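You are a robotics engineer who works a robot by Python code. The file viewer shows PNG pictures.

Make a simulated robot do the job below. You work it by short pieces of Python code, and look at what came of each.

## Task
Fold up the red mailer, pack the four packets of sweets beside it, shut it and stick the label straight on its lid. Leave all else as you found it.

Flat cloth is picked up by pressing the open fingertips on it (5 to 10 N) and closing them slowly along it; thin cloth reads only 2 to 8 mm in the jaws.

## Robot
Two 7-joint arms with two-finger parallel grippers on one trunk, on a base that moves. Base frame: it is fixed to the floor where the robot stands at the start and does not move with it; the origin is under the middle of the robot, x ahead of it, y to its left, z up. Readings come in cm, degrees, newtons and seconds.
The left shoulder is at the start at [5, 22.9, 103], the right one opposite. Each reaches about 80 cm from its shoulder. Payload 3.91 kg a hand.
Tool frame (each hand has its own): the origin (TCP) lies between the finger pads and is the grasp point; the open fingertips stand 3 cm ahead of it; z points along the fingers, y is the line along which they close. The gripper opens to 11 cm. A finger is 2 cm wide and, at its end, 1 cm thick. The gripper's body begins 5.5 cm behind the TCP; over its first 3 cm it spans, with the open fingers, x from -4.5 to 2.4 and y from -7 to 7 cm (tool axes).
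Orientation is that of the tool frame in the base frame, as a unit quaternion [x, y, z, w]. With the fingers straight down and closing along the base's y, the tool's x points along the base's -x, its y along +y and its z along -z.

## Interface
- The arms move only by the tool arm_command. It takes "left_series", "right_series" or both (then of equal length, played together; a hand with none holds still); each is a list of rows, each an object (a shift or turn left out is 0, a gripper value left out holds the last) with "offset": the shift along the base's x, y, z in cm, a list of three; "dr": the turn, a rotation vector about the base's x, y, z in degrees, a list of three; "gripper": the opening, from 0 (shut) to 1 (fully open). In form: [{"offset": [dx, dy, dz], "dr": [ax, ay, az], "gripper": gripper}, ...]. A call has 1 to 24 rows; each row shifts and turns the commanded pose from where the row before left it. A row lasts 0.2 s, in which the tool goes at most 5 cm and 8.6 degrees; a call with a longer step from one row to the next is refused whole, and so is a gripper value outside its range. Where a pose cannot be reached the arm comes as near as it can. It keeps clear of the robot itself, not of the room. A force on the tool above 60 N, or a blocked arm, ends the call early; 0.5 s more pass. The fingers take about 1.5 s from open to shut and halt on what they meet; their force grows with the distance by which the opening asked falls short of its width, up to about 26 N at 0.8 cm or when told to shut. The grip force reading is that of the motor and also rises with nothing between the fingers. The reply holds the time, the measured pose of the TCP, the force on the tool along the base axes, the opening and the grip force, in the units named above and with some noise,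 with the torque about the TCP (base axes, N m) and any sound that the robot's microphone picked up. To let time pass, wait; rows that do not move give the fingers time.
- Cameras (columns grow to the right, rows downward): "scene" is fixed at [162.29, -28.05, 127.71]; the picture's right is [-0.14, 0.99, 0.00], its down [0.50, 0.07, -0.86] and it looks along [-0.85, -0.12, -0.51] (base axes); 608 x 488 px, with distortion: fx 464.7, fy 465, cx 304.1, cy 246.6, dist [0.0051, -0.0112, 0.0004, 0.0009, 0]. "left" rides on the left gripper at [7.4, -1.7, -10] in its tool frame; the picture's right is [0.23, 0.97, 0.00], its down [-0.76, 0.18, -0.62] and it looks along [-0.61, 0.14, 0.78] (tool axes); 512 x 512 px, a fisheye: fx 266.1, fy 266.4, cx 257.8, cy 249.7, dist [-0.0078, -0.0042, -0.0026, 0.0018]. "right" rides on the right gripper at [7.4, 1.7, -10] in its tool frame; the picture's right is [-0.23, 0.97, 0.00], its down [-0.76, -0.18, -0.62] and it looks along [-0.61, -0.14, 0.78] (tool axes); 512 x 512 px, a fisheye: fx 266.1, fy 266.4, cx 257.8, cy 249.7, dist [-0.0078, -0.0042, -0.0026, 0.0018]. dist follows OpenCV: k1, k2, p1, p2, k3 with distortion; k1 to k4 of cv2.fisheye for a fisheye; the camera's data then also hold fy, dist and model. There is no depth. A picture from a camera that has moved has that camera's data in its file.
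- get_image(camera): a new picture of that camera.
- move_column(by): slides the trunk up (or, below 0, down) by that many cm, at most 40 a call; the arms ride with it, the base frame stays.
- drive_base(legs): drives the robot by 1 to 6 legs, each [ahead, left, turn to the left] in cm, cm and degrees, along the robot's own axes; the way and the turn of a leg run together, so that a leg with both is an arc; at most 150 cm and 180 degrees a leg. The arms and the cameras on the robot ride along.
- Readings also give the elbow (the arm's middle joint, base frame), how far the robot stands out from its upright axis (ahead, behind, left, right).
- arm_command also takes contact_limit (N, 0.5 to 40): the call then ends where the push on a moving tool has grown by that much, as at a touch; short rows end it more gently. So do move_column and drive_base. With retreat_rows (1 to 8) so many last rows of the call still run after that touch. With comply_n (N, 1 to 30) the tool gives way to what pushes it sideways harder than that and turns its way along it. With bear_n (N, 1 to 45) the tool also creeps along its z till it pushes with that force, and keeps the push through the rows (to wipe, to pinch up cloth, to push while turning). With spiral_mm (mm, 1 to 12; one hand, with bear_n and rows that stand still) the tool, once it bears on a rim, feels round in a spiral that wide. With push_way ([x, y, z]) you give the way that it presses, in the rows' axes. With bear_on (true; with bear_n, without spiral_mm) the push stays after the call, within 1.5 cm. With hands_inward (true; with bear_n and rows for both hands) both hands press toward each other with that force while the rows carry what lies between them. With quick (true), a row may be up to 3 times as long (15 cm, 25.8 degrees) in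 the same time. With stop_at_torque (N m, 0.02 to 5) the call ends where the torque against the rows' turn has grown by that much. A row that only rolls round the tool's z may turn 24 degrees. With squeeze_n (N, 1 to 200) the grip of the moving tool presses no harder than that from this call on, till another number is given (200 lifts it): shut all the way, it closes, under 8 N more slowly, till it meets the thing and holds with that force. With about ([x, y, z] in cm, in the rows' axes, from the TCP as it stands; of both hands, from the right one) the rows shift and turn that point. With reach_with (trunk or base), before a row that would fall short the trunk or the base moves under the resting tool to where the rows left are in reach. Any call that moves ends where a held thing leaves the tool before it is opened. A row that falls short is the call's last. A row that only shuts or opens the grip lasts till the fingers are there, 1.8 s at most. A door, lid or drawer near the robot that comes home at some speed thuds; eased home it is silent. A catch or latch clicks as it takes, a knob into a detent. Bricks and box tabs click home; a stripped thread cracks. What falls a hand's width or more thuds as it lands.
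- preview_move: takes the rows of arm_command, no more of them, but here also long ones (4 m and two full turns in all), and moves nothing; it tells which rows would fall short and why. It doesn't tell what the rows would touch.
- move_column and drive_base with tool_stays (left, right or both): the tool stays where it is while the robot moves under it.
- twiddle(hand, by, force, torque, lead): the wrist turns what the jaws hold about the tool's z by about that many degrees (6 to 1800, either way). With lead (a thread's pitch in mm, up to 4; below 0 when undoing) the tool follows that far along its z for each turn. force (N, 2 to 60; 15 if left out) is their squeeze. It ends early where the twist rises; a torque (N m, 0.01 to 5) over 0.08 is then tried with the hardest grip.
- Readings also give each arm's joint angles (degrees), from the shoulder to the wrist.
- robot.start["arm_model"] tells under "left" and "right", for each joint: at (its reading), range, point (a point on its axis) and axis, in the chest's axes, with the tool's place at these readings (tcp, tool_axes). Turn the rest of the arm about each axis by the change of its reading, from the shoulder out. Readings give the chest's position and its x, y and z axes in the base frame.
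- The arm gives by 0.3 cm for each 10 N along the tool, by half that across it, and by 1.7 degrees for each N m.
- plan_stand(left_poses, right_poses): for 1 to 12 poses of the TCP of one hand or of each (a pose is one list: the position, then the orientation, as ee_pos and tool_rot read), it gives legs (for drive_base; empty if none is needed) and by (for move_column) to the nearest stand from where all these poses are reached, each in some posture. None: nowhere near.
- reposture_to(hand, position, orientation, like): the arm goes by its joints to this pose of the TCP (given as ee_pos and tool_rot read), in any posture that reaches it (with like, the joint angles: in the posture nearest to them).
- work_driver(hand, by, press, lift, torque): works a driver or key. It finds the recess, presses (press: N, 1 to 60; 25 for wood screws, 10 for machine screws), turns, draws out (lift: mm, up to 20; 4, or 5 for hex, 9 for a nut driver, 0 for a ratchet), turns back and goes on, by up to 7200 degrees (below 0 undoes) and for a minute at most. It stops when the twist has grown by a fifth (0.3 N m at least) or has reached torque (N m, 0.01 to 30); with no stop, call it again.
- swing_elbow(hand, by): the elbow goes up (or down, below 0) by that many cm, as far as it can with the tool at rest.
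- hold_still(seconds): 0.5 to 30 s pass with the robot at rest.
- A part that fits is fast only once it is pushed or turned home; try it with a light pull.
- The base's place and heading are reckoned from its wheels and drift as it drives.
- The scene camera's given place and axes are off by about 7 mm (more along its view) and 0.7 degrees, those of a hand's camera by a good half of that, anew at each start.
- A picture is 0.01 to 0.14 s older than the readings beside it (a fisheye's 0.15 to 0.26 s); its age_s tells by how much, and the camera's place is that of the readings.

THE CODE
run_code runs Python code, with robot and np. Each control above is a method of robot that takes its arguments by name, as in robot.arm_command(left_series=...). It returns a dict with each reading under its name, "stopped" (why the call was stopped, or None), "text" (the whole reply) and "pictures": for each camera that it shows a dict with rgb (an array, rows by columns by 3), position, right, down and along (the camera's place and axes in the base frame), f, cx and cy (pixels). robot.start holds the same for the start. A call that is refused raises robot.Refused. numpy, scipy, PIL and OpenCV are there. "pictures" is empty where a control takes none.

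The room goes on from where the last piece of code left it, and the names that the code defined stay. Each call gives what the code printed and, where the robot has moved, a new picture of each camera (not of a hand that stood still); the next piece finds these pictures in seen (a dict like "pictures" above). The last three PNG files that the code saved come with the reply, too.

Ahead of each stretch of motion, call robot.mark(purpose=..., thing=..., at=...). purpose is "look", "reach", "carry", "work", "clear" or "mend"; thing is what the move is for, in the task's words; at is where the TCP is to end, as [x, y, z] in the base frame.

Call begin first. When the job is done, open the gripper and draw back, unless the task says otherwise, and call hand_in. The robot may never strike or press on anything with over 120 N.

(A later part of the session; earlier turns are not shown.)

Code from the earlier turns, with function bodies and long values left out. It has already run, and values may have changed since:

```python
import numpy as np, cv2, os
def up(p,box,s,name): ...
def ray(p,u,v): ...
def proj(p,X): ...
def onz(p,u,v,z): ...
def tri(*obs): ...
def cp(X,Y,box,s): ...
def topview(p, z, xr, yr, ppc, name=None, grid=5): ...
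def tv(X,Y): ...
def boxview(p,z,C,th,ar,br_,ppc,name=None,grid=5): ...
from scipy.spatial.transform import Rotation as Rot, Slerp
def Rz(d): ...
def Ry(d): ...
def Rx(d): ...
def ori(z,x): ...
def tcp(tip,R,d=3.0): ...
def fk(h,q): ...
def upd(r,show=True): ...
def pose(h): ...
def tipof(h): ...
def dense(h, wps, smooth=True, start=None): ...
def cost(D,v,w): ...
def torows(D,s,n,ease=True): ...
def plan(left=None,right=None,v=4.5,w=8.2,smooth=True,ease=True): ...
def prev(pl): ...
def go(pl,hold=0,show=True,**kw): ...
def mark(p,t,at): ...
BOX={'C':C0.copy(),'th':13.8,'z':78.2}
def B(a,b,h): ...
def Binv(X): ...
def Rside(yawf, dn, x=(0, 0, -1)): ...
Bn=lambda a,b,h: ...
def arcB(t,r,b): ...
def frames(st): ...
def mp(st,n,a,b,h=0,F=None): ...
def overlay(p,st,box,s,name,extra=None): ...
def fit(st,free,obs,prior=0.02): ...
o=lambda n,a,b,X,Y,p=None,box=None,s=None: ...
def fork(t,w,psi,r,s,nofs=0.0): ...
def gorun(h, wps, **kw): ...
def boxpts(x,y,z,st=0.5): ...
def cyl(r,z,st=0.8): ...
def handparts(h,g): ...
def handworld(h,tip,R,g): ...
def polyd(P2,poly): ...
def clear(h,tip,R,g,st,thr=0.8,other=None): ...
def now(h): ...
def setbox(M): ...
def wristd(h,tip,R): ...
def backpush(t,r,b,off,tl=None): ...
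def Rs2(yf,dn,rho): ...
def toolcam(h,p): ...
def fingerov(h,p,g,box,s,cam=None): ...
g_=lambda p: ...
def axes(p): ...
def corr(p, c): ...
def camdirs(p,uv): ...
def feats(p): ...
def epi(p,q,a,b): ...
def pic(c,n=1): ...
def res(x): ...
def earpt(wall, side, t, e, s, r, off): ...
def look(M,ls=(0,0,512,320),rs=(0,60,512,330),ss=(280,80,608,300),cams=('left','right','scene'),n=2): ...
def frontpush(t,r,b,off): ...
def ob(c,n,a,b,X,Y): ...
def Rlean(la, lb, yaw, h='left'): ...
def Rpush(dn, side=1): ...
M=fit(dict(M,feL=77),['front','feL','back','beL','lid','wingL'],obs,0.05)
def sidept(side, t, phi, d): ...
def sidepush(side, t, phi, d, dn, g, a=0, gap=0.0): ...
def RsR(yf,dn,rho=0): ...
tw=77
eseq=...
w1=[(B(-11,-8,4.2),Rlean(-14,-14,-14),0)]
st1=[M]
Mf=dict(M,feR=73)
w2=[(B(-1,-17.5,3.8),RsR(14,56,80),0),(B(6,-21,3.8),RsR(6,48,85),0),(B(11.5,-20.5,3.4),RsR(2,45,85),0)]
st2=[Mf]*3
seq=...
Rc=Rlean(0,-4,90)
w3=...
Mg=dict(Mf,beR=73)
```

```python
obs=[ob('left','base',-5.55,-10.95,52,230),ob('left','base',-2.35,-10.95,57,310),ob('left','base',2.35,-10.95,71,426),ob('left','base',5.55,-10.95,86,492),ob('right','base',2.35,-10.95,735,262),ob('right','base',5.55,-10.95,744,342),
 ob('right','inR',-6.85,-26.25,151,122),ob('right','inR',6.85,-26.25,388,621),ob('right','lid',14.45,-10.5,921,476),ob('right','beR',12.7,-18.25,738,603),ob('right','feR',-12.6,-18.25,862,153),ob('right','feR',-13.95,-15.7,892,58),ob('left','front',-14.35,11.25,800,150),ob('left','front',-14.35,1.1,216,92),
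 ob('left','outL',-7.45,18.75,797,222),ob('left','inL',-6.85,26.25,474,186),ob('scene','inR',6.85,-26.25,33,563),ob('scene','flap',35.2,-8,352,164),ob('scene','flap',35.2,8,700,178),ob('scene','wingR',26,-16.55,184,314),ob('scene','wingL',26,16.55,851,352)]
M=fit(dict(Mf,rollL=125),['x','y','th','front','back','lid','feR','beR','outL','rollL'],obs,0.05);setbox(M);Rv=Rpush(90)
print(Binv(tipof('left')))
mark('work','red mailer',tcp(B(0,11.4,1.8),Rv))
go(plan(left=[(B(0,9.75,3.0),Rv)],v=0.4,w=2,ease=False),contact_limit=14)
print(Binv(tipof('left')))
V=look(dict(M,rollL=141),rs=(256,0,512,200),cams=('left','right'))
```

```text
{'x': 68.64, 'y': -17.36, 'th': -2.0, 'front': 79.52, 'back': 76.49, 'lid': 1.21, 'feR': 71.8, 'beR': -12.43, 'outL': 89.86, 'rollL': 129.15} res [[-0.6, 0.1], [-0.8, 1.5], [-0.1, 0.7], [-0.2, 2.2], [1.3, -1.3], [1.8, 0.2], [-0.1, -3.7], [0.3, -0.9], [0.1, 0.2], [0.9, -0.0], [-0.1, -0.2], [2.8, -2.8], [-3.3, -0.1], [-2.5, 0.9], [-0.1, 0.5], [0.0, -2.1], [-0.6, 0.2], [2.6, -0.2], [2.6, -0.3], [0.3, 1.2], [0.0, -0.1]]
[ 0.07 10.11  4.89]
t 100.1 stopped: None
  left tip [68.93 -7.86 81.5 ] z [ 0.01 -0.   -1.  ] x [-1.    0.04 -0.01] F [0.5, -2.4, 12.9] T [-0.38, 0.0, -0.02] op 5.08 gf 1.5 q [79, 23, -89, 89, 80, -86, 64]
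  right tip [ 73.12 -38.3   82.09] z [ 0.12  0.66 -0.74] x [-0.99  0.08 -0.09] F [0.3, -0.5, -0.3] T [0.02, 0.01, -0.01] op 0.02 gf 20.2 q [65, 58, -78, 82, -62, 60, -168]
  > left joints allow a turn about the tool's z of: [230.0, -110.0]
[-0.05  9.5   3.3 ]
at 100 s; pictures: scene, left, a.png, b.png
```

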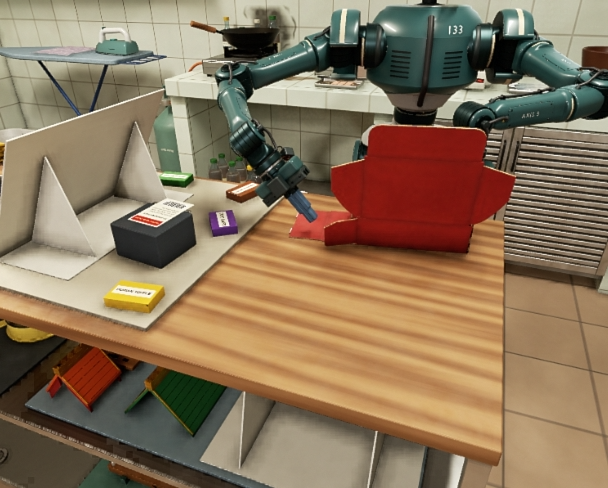

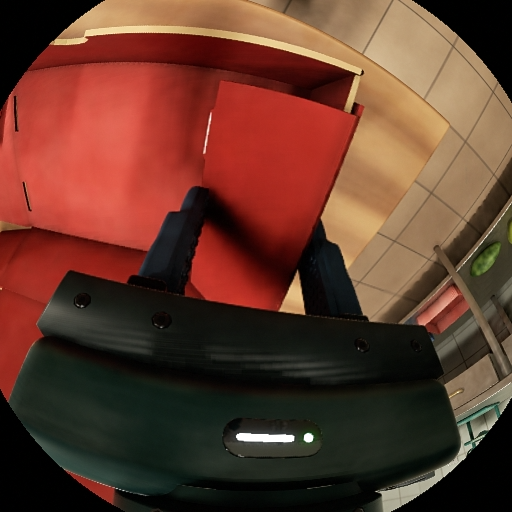

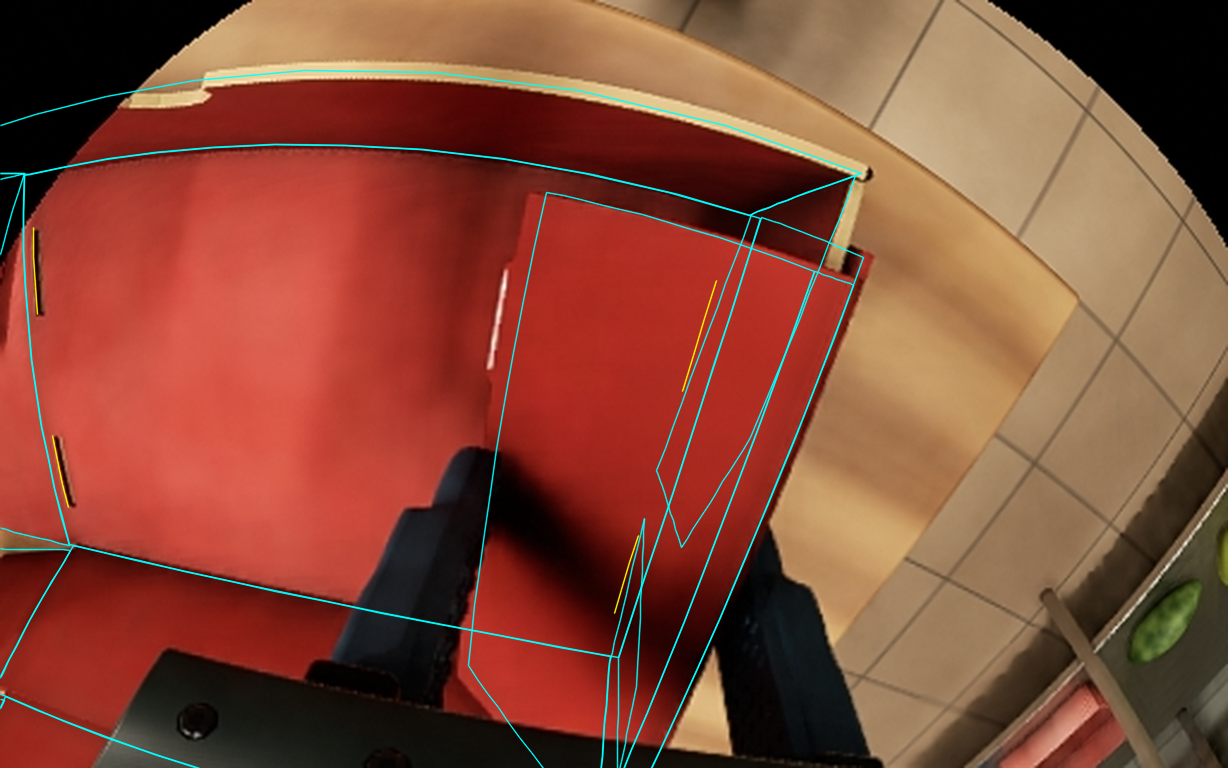

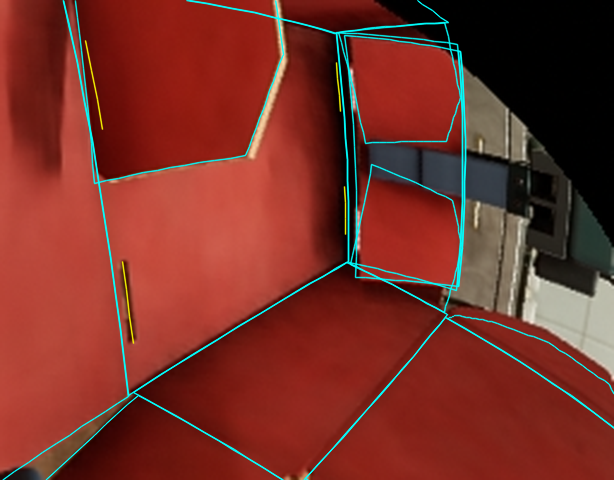

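```python
M.update(rollL=137,lid=0);Mf=dict(M)
w2=[(B(11,-20.3,3.3),RsR(2,45,92),0)];st2=[Mf]
seq=[(77,-12,5.8,3.1,2.4,1,43,92),(77,-10,5.0,2.8,1.5,1,43,92),(79,15,5.0,2.6,1.3,4,45,90),(80,42,5.0,2.4,1.2,12,46,84),(80,70,5.0,2.3,1.1,20,48,78),(79,100,5.0,2.2,1.1,30,51,72),(78,125,5.0,2.2,1.2,42,54,66),(77,147,5.0,2.2,1.2,52,57,60)]
for t,e,s,r_,off,yf,dn,rho in seq:
    w2.append((earpt(1,-1,t,e,s,r_,off),RsR(yf,dn,rho),0));st2.append(dict(Mf,back=t,beR=e))
Rc=Rlean(0,-4,90)
w3=[(earpt(1,-1,77,120,5.0,2.6,1.2),Rlean(-20,-18,5),0),(earpt(1,-1,77,90,5.0,4.0,1.3),Rlean(-14,-16,25),0),(B(1.5,-15,8.8),Rlean(-8,-10,55),2.5),(B(0,-13,9.6),Rc,9.0)]
Mg=dict(Mf,beR=73)
for w_,s_ in zip(w2+w3,st2+[Mg]*4): print(Binv(w_[0]),clear('right',*w_,s_,other=now('left')))
pl=plan(right=w2+w3,v=2.2,w=7.5);prev(pl)
pl1=plan(right=w2,v=2.2,w=7.5)
if 'every row' in robot.preview_move(**pl1)['text']:
    mark('work','red mailer',tcp(*w2[-1][:2]))
    go(pl1,show=False)
    mark('reach','red mailer',tcp(*w3[-1][:2]))
    go(plan(right=w3,v=2.5,w=8))
    V=look(Mg,rs=(0,0,512,320))
```

```text
[ 11.  -20.3   3.3] []
[ 11.56 -16.42   2.22] ['f+/beR 0.3', 'f-/beR 0.5']
[ 10.32 -15.91   2.2 ] ['f+/beR 0.0', 'f-/beR 0.0']
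[  7.86 -16.42   2.56] ['f+/beR 0.0', 'f-/beR 0.1']
[  5.4  -15.77   2.79] ['f+/beR 0.0', 'f-/beR 0.2']
[  3.54 -13.99   3.02] ['f+/beR 0.0', 'f-/beR 0.5']
[  2.8  -11.47   3.14] ['f+/beR 0.0', 'f-/beR 0.7']
[ 3.18 -9.37  3.15] ['f+/beR 0.0', 'f-/beR 0.5']
[ 4.26 -7.71  2.98] ['f+/beR 0.0', 'f-/beR 0.3']
[ 3.18 -9.79  3.64] ['f-/beR 0.5']
[  3.43 -12.55   5.02] ['f+/beR 0.0', 'f-/beR 0.0']
[  1.5 -15.    8.8] []
[ -0.  -13.    9.6] []
rows 28 | every row is in reach
t 106.9 stopped: None
  left tip [68.85 -7.52 80.76] z [ 0.    0.01 -1.  ] x [-1.    0.04  0.  ] F [-0.3, 0.1, -0.4] T [0.12, 0.05, 0.02] op 5.84 gf 24.6 q [79, 23, -90, 88, 79, -86, 64]
  right tip [ 68.04 -30.23  87.89] z [-0.    0.07 -1.  ] x [0.04 1.   0.06] F [-0.7, 0.2, 0.6] T [-0.01, 0.03, 0.01] op 8.97 gf 0.0 q [64, 36, -58, 100, -106, 105, -32]
  > right joints allow a turn about the tool's z of: [200.0, -140.0]
at 107 s; pictures: scene, right, left, a.png, b.png, c.png
```

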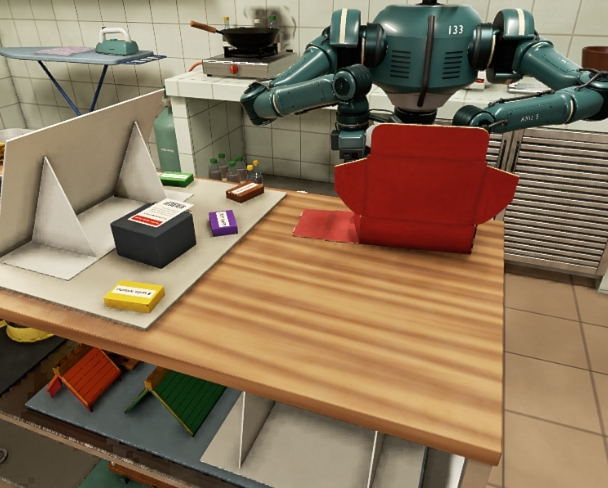

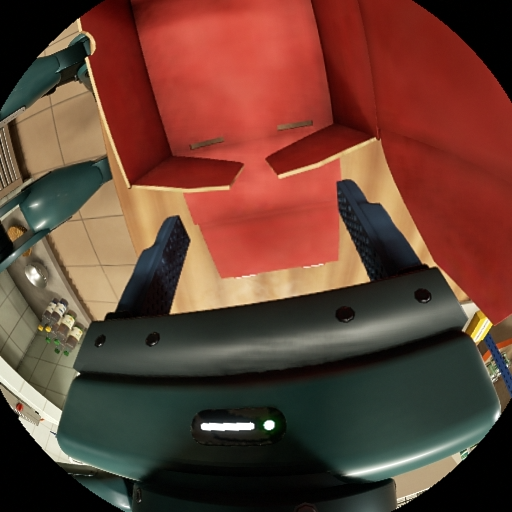

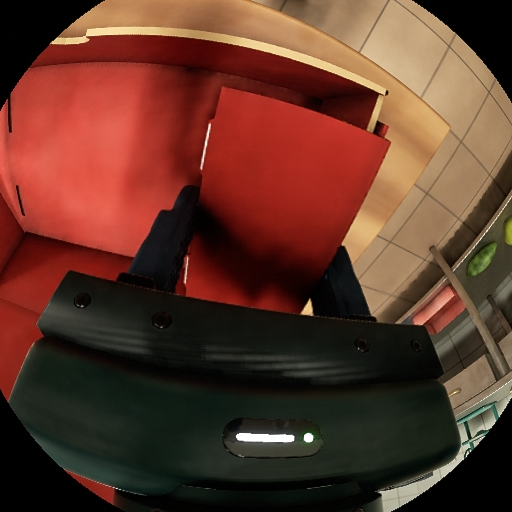

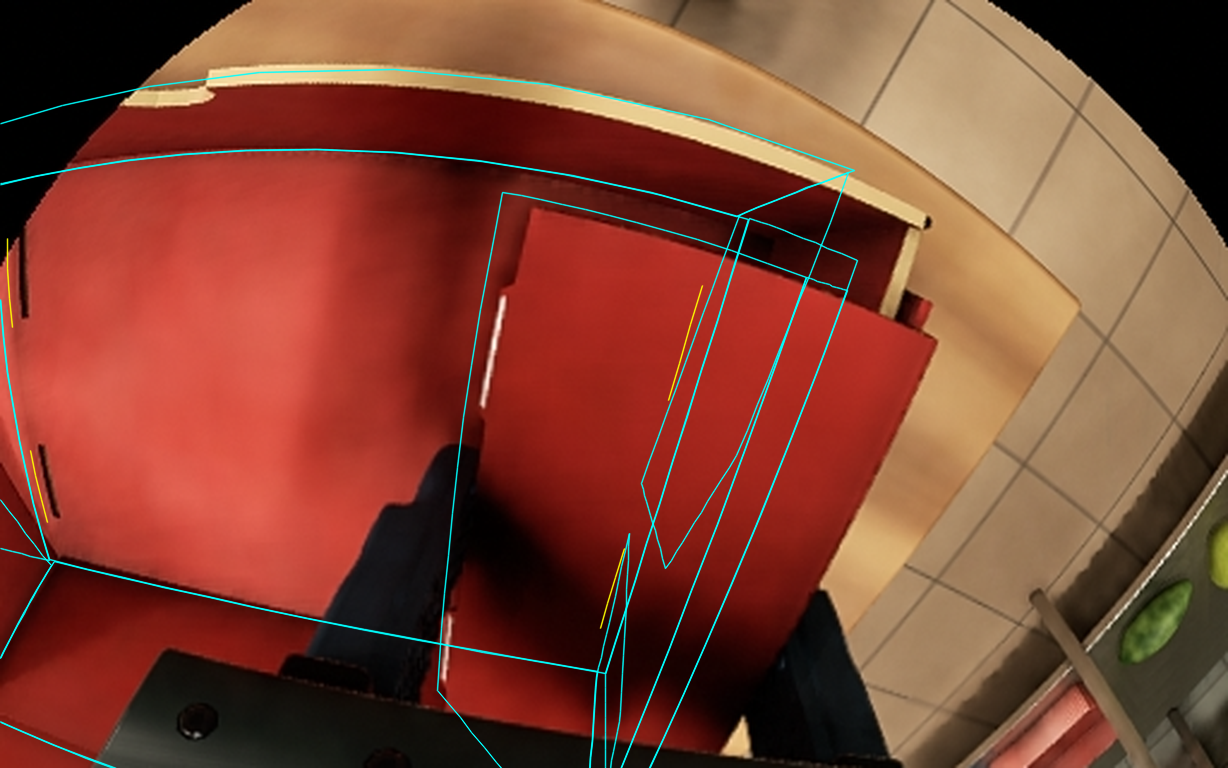

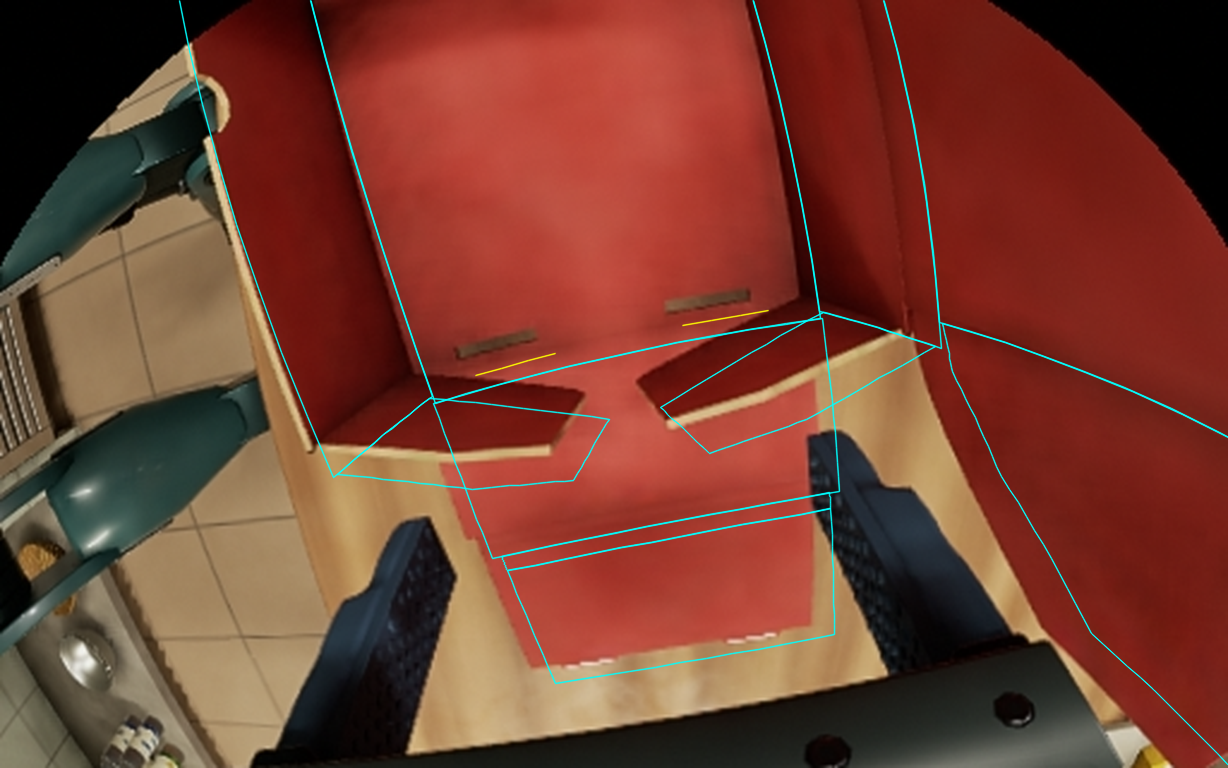

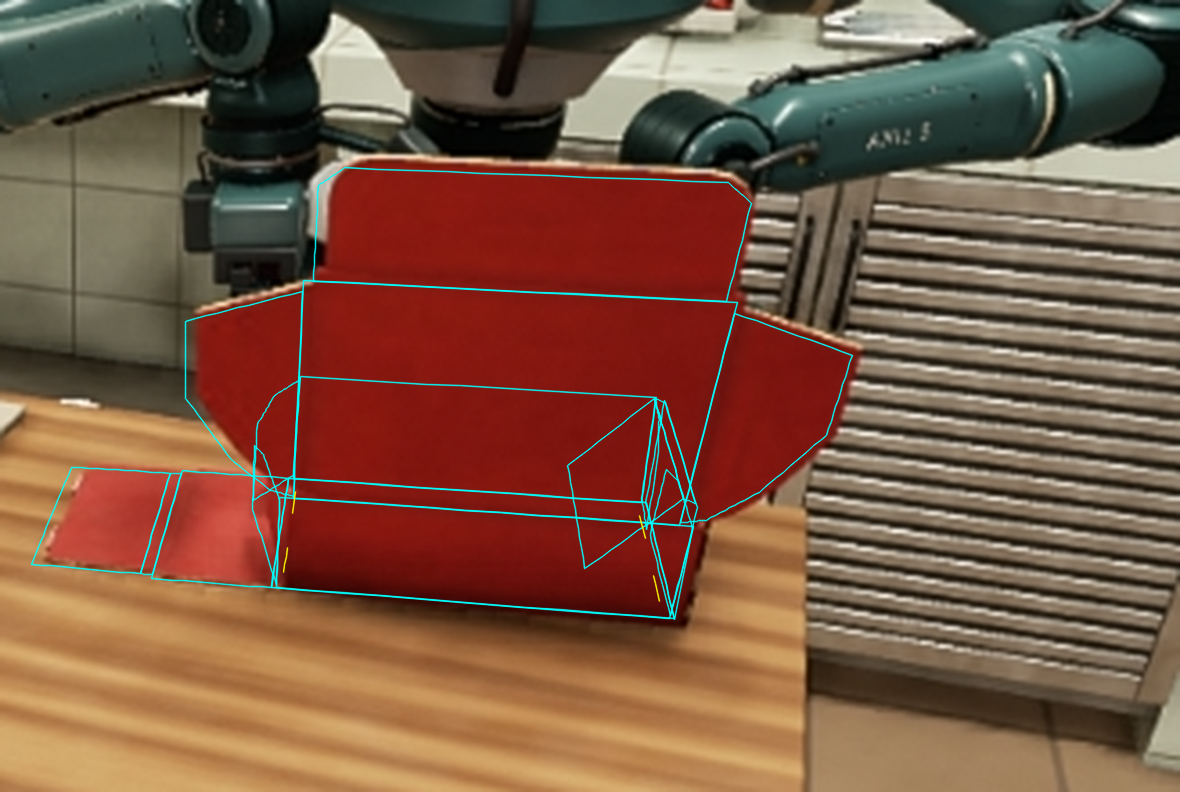

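```python
obs=[ob('right','base',-5.55,-10.95,456,354),ob('right','base',-2.35,-10.95,536,334),ob('right','base',2.35,-10.95,666,307),ob('right','base',5.55,-10.95,749,294),ob('right','inR',-6.85,-26.25,533,667),ob('right','inR',6.85,-26.25,811,625),
 ob('right','front',-14.35,-11.25,315,448),ob('right','front',-14.35,-1.1,212,140),ob('right','feR',-12.6,-18.25,551,448),ob('right','feR',-13.95,-15.7,466,452),ob('right','beR',12.7,-18.25,667,423),ob('right','beR',14,-15.7,764,393),ob('right','back',14.45,-11.25,908,333),
 ob('left','base',-5.55,-10.95,22,238),ob('left','base',-2.35,-10.95,25,318),ob('left','base',2.35,-10.95,42,446),ob('left','base',5.55,-10.95,56,517),ob('left','front',-14.35,11.25,920,226),ob('left','front',-14.35,1.1,209,84),ob('left','outL',-7.45,18.75,922,302),ob('left','inL',-6.85,26.25,535,212),
 ob('scene','flap',35.2,-8,364,154),ob('scene','flap',35.2,8,712,169),ob('scene','wingR',26,-16.55,196,311),ob('scene','wingL',26,16.55,861,347)]
M=fit(Mg,['x','y','th','front','back','lid','feR','beR','outL','rollL'],obs,0.05);setbox(M)
for n,s in(('feR',-1),('beR',1)):
    print(n,[Binv(mp(M,n,s*a,b,-0.15)) for a,b in((14.15,-11.25),(14.05,-13.5),(13.95,-15.7),(12.6,-18.25))])
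    print('  upright',[Binv(mp(dict(M,front=90,back=90),n,s*a,b,-0.15)) for a,b in((14.05,-13.5),(13.95,-15.7),(12.6,-18.25))])
print(Binv(tipof('left')),Binv(tipof('right')))
overlay(V['right'],M,(0,0,512,320),2.4,'a.png')
```

```text
{'x': 68.58, 'y': -16.51, 'th': -3.62, 'front': 80.97, 'back': 80.7, 'lid': -2.2, 'feR': 73.27, 'beR': 74.28, 'outL': 89.25, 'rollL': 132.62} res [[-0.1, -0.1], [0.9, -0.5], [0.4, -0.2], [2.6, -0.3], [-0.3, 1.3], [2.2, 0.7], [-1.1, -0.3], [-0.7, -3.1], [1.5, -0.5], [-5.5, 1.4], [-0.4, 0.1], [-0.3, 0.3], [1.2, -1.0], [0.8, -6.9], [0.4, -1.1], [-0.6, -2.0], [0.0, -0.2], [-2.4, -0.1], [-1.0, 0.1], [-0.3, 1.3], [0.1, -3.9], [2.5, 0.0], [1.9, 0.3], [0.6, -0.8], [0.3, 0.2]]
feR [array([ -8.5 , -11.39,   6.66]), array([ -6.36, -12.04,   6.9 ]), array([ -4.26, -12.67,   7.13]), array([ -1.64, -13.41,   6.18])]
  upright [array([ -5.29, -12.04,   6.65]), array([ -3.18, -12.67,   6.55]), array([ -0.74, -13.41,   5.2 ])]
beR [array([  8.53, -11.39,   6.65]), array([  6.38, -12.  ,   6.91]), array([  4.27, -12.6 ,   7.15]), array([  1.63, -13.29,   6.21])]
  upright [array([  5.27, -12.  ,   6.65]), array([  3.16, -12.6 ,   6.55]), array([  0.7 , -13.29,   5.2 ])]
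[-0.3   8.98  2.56] [  0.32 -13.74   9.69]
at 107 s; pictures: a.png
```

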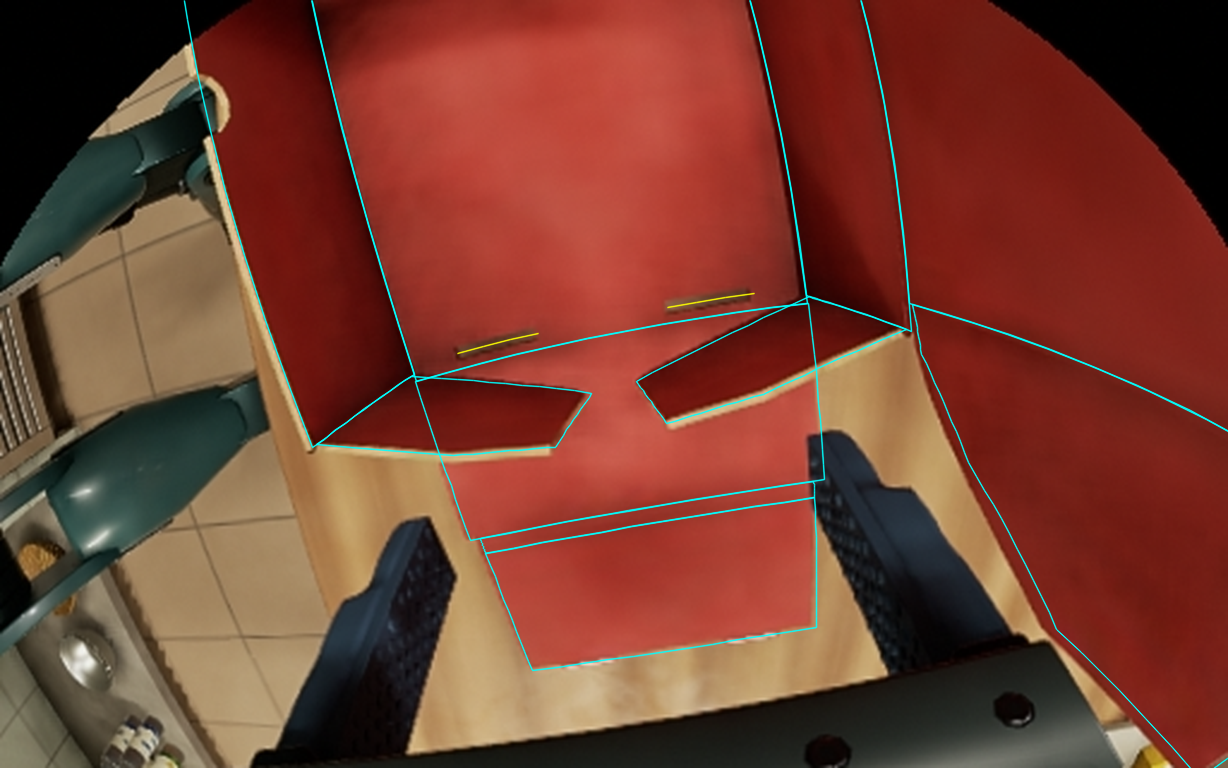

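```python
Rc=Rlean(0,-2,90)
mark('work','red mailer',tcp(B(0,-12.65,6.5),Rc))
pl=plan(right=[(B(0,-12.65,8.4),Rc,8.1),(B(0,-12.65,7.35),Rc,8.0)],v=1.0)
n=len(pl['right_series']);pl['left_series']=[{'gripper':6.3/11}]+[{} for i in range(n-1)]
go(pl,hold=1)
rows=[{'offset':[0,0,-dz],'gripper':g/11} for dz,g in((0.35,7.6),(0.25,7.15),(0.2,6.7),(0.15,6.25),(0.1,5.8))]+[{},{}]
upd(robot.arm_command(right_series=rows))
print(Binv(tipof('right')))
V=look(dict(M,front=90,back=90),rs=(0,0,512,320))
```

```text
t 108.6 stopped: None
  left tip [68.77 -7.68 80.98] z [ 0.    0.01 -1.  ] x [-1.    0.04  0.  ] F [0.6, -0.6, -0.2] T [-0.02, -0.01, 0.01] op 6.55 gf 7.2 q [79, 23, -90, 89, 80, -86, 64]
  right tip [ 67.9  -29.14  85.48] z [ 0.01  0.04 -1.  ] x [0.06 1.   0.04] F [-0.9, -0.6, 0.0] T [-0.01, -0.01, -0.02] op 8.08 gf 0.1 q [66, 35, -64, 100, -107, 102, -28]
  > left joints allow a turn about the tool's z of: [230.0, -110.0]
  > right joints allow a turn about the tool's z of: [200.0, -140.0]
t 110.1 stopped: None
  left tip [68.71 -7.55 80.89] z [-0.    0.01 -1.  ] x [-1.    0.04  0.  ] F [0.9, 0.5, 0.5] T [-0.01, 0.02, 0.05] op 6.56 gf 6.7 q [79, 23, -90, 89, 80, -86, 64]
  right tip [ 67.86 -29.21  84.95] z [ 0.01  0.04 -1.  ] x [0.06 1.   0.04] F [-2.8, -0.9, 10.3] T [0.0, -0.05, 0.01] op 5.69 gf 0.0 q [65, 35, -65, 100, -108, 101, -28]
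  > left_mean force: [1.21, 1.38, -0.11]
  > right_mean force: [-2.69, -1.24, 9.38]
  > right joints allow a turn about the tool's z of: [200.0, -140.0]
[  0.08 -12.72   6.75]
at 110 s; pictures: scene, right, left, a.png, b.png, c.png
```

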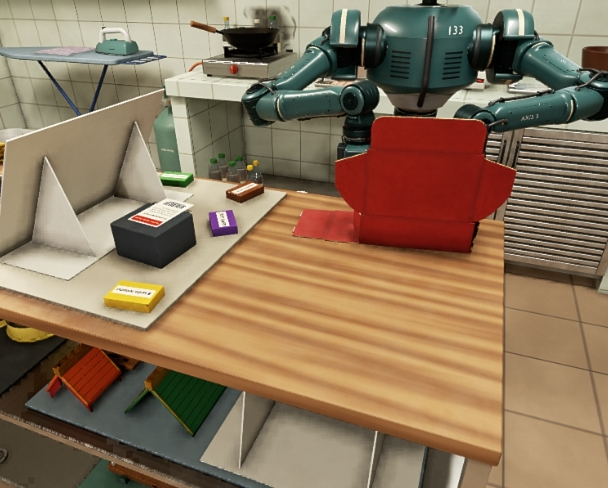

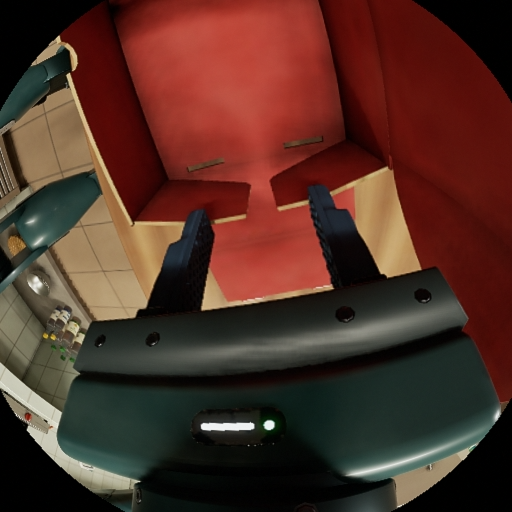

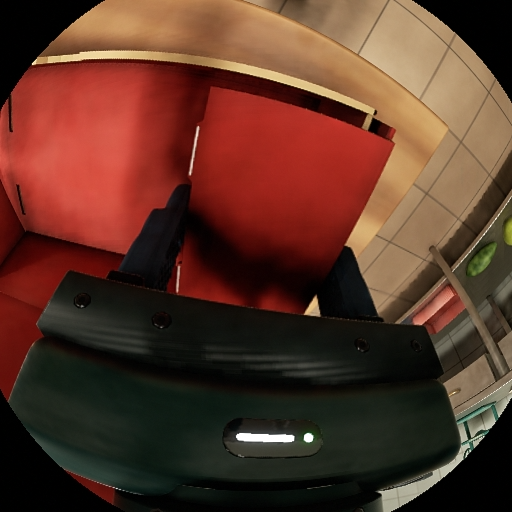

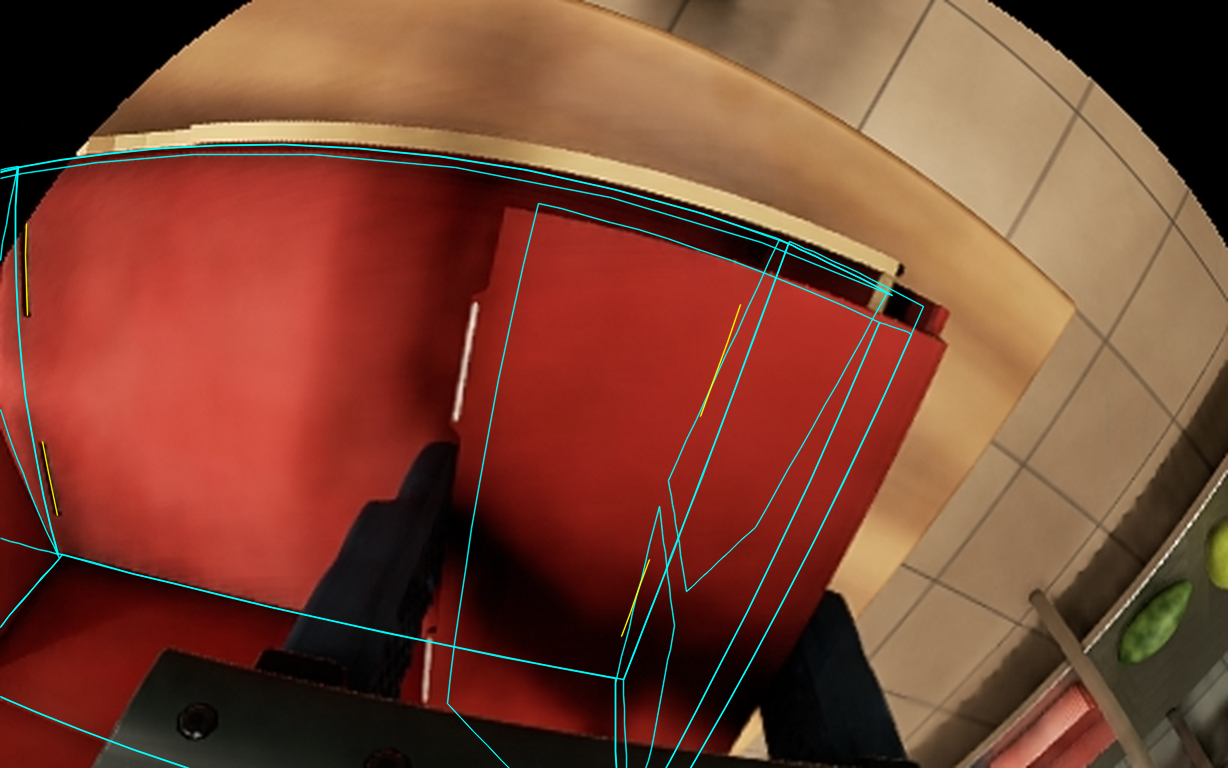

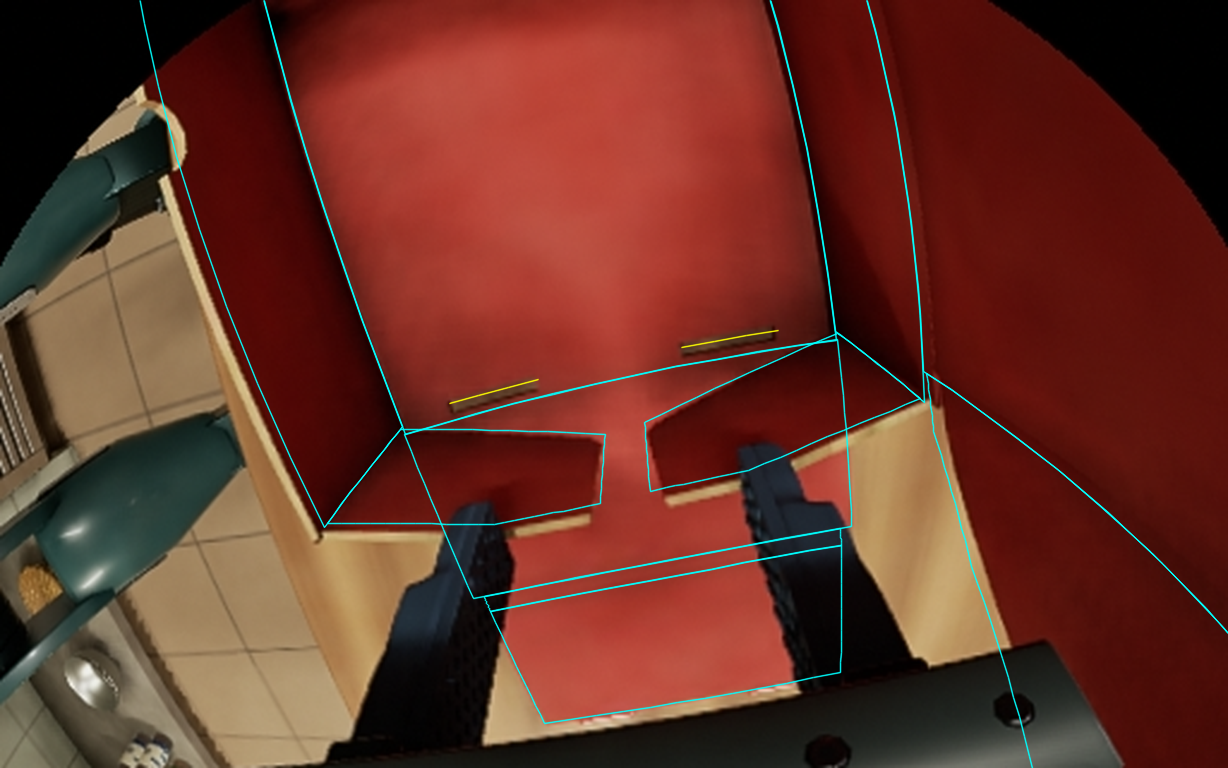

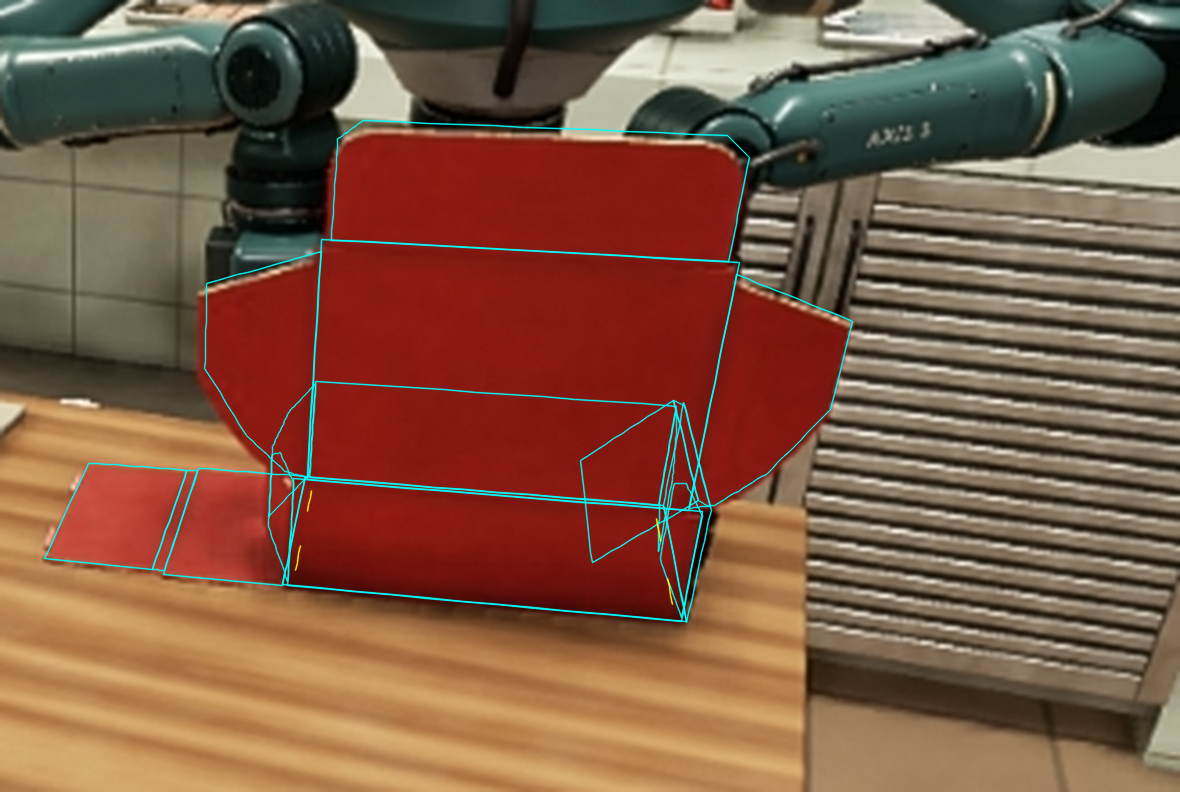

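```python
t0=Binv(tipof('left'));print(t0)
Rv=Rpush(90)
def griprows(h,pts,R=None):
    # pts: (box point of tip centre, opening cm) one per row
    p,R0=pose(h);cur=p.copy();Rc_=R0;rows=[];n=len(pts)
    for i,(q,g) in enumerate(pts):
        Ri=R0 if R is None else Slerp([0,1],Rot.concatenate([R0,R]))(min(1,(i+1)/min(n,4)))
        nx=tcp(B(*q),Ri);r={'offset':(nx-cur).tolist(),'dr':(Ri*Rc_.inv()).as_rotvec(degrees=True).tolist()}
        if g is not None: r['gripper']=g/11
        rows.append(r);cur=nx;Rc_=Ri
    return rows
gs=[6.1,5.6,5.0,4.4,3.8,3.2,2.6,2.0,1.4,0.8,0]
hs=[2.0,1.4,1.0,0.9,0.9,0.9,0.9,0.9,0.9,0.9,0.9]
pts=[((-0.15,min(12.05-g/2+0.1,11.25),h_),g) for g,h_ in zip(gs,hs)]
mark('work','red mailer',tcp(B(*pts[-1][0]),Rv))
upd(robot.arm_command(left_series=griprows('left',pts,Rv)+[{},{}]))
print(Binv(tipof('left')))
M.update(front=88,back=88,outL=90,rollL=180,feL=90,beL=90)
V=look(M,rs=(0,0,512,320),cams=('left','scene'))
```

```text
[-0.43  8.94  2.69]
t 113.4 stopped: None
  left tip [69.1  -4.86 79.05] z [ 0.    0.02 -1.  ] x [-1.    0.06  0.  ] F [0.1, 4.4, -0.8] T [0.61, -0.18, -0.06] op 0.85 gf 26.4 q [77, 26, -90, 89, 78, -85, 60]
  right tip [ 67.9  -29.16  84.95] z [ 0.    0.04 -1.  ] x [0.07 1.   0.04] F [1.1, -3.8, 8.0] T [-0.06, -0.02, 0.02] op 5.67 gf 0.0 q [65, 35, -65, 99, -108, 101, -28]
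  > left_mean force: [-0.08, 5.12, 0.21]
  > right_mean force: [-0.24, -2.82, 8.54]
  > left joints allow a turn about the tool's z of: [230.0, -110.0]
[-0.22 11.65  0.85]
at 113 s; pictures: scene, left, a.png, c.png
```

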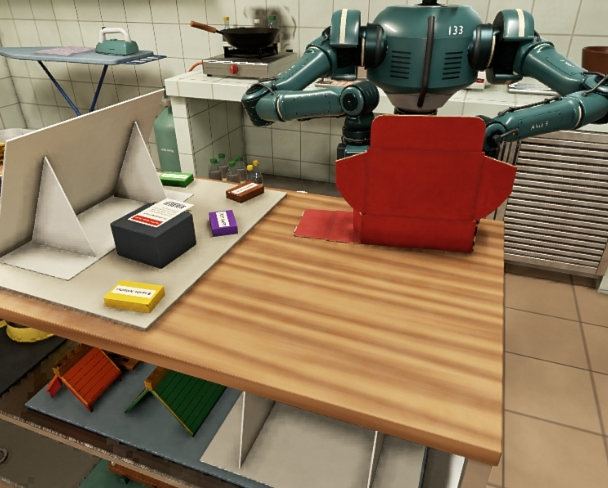

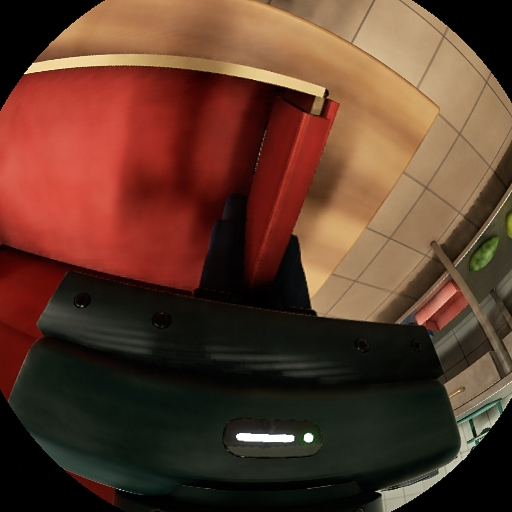

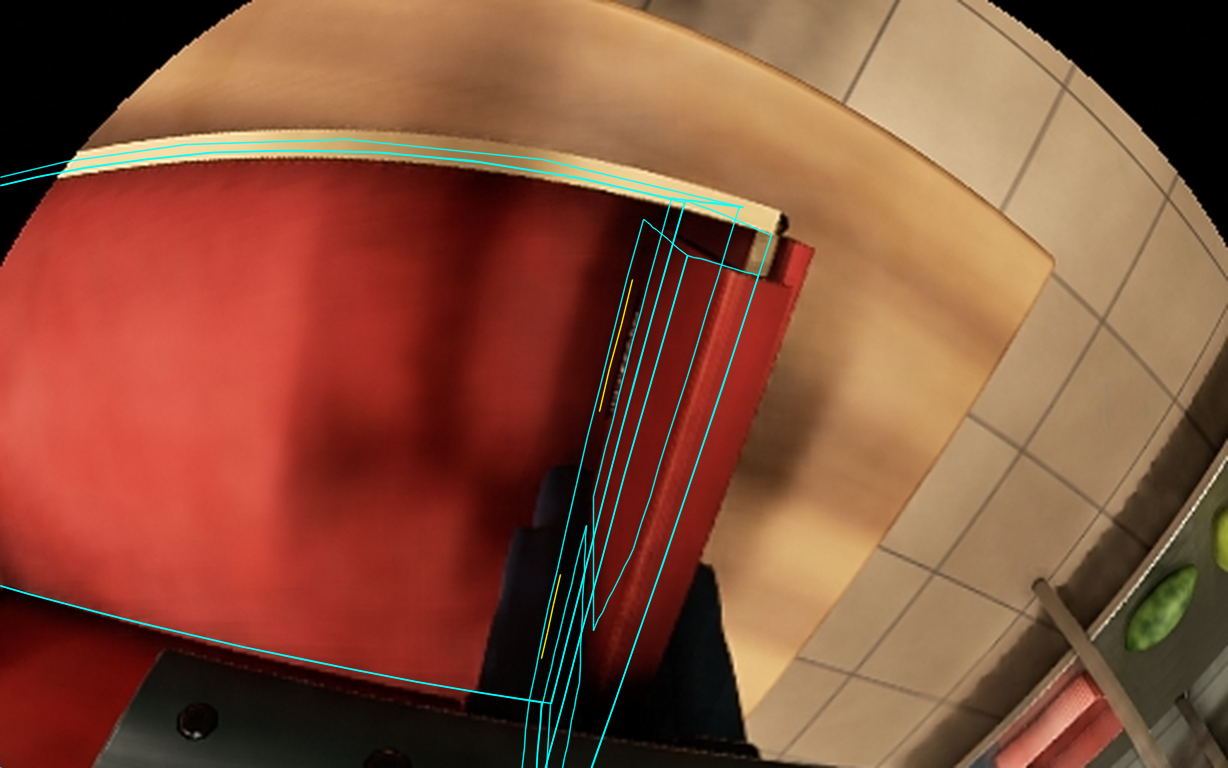

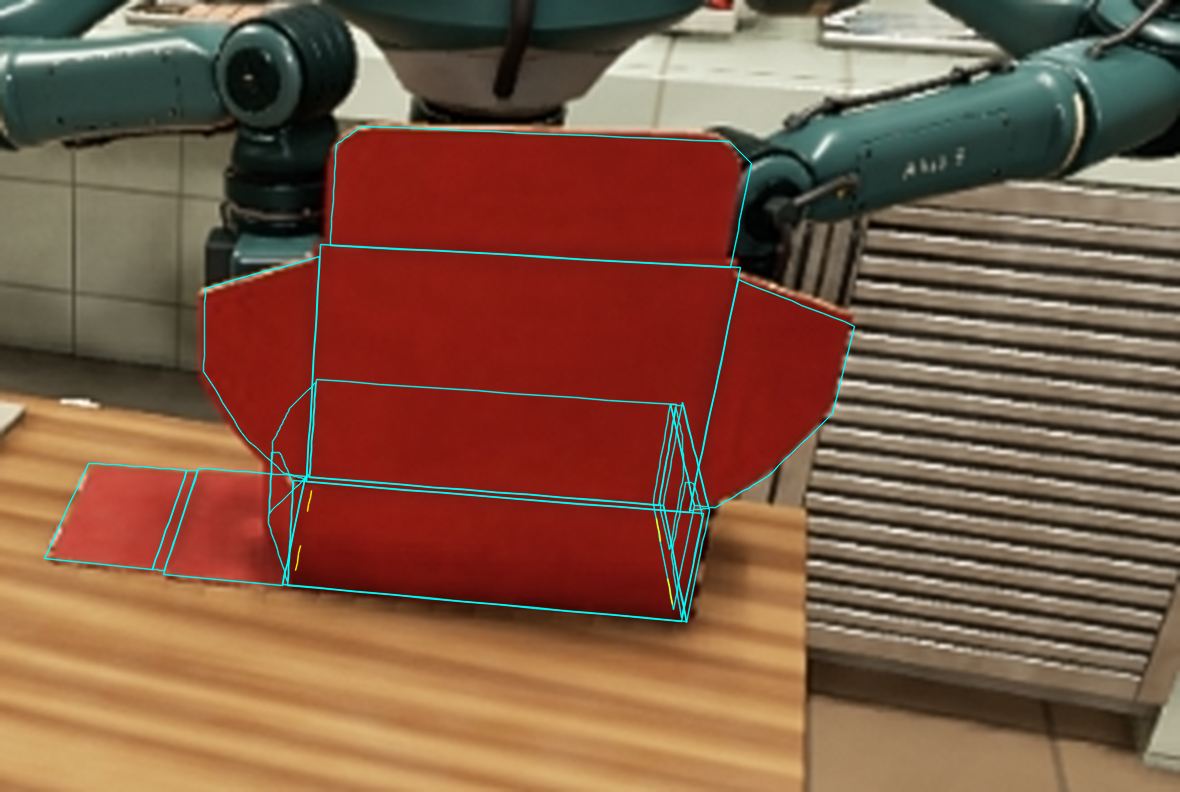

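```python
up(V['left'],(200,60,380,260),6,'b.png')
mark('work','red mailer',pose('left')[0]+[0,0.15,-0.5])
upd(robot.arm_command(left_series=[{'offset':[0,0.1,-0.1]},{'offset':[0,0.05,-0.15]},{'offset':[0,0,-0.15]},{'offset':[0,0,-0.15]},{'offset':[0,0,-0.1]},{},{}],contact_limit=22))
print(Binv(tipof('left')))
V=look(M,cams=('left',));up(V['left'],(200,60,380,260),6,'c.png')
```

```text
t 115.0 stopped: None
  left tip [69.08 -5.03 78.62] z [ 0.    0.01 -1.  ] x [-1.    0.07 -0.  ] F [-0.5, 4.7, -0.3] T [0.27, -0.1, -0.1] op 0.84 gf 26.5 q [76, 26, -90, 89, 78, -84, 59]
  right tip [ 67.9  -29.25  84.89] z [ 0.01  0.04 -1.  ] x [0.07 1.   0.04] F [0.4, -0.7, 8.9] T [-0.05, -0.03, 0.01] op 5.69 gf 0.2 q [65, 35, -65, 99, -108, 101, -28]
  > left_mean force: [-1.19, 4.17, -0.35]
  > right_mean force: [0.34, -1.26, 8.58]
  > left joints allow a turn about the tool's z of: [230.0, -110.0]
[-0.23 11.48  0.42]
at 115 s; pictures: scene, left, b.png, a.png, c.png
```

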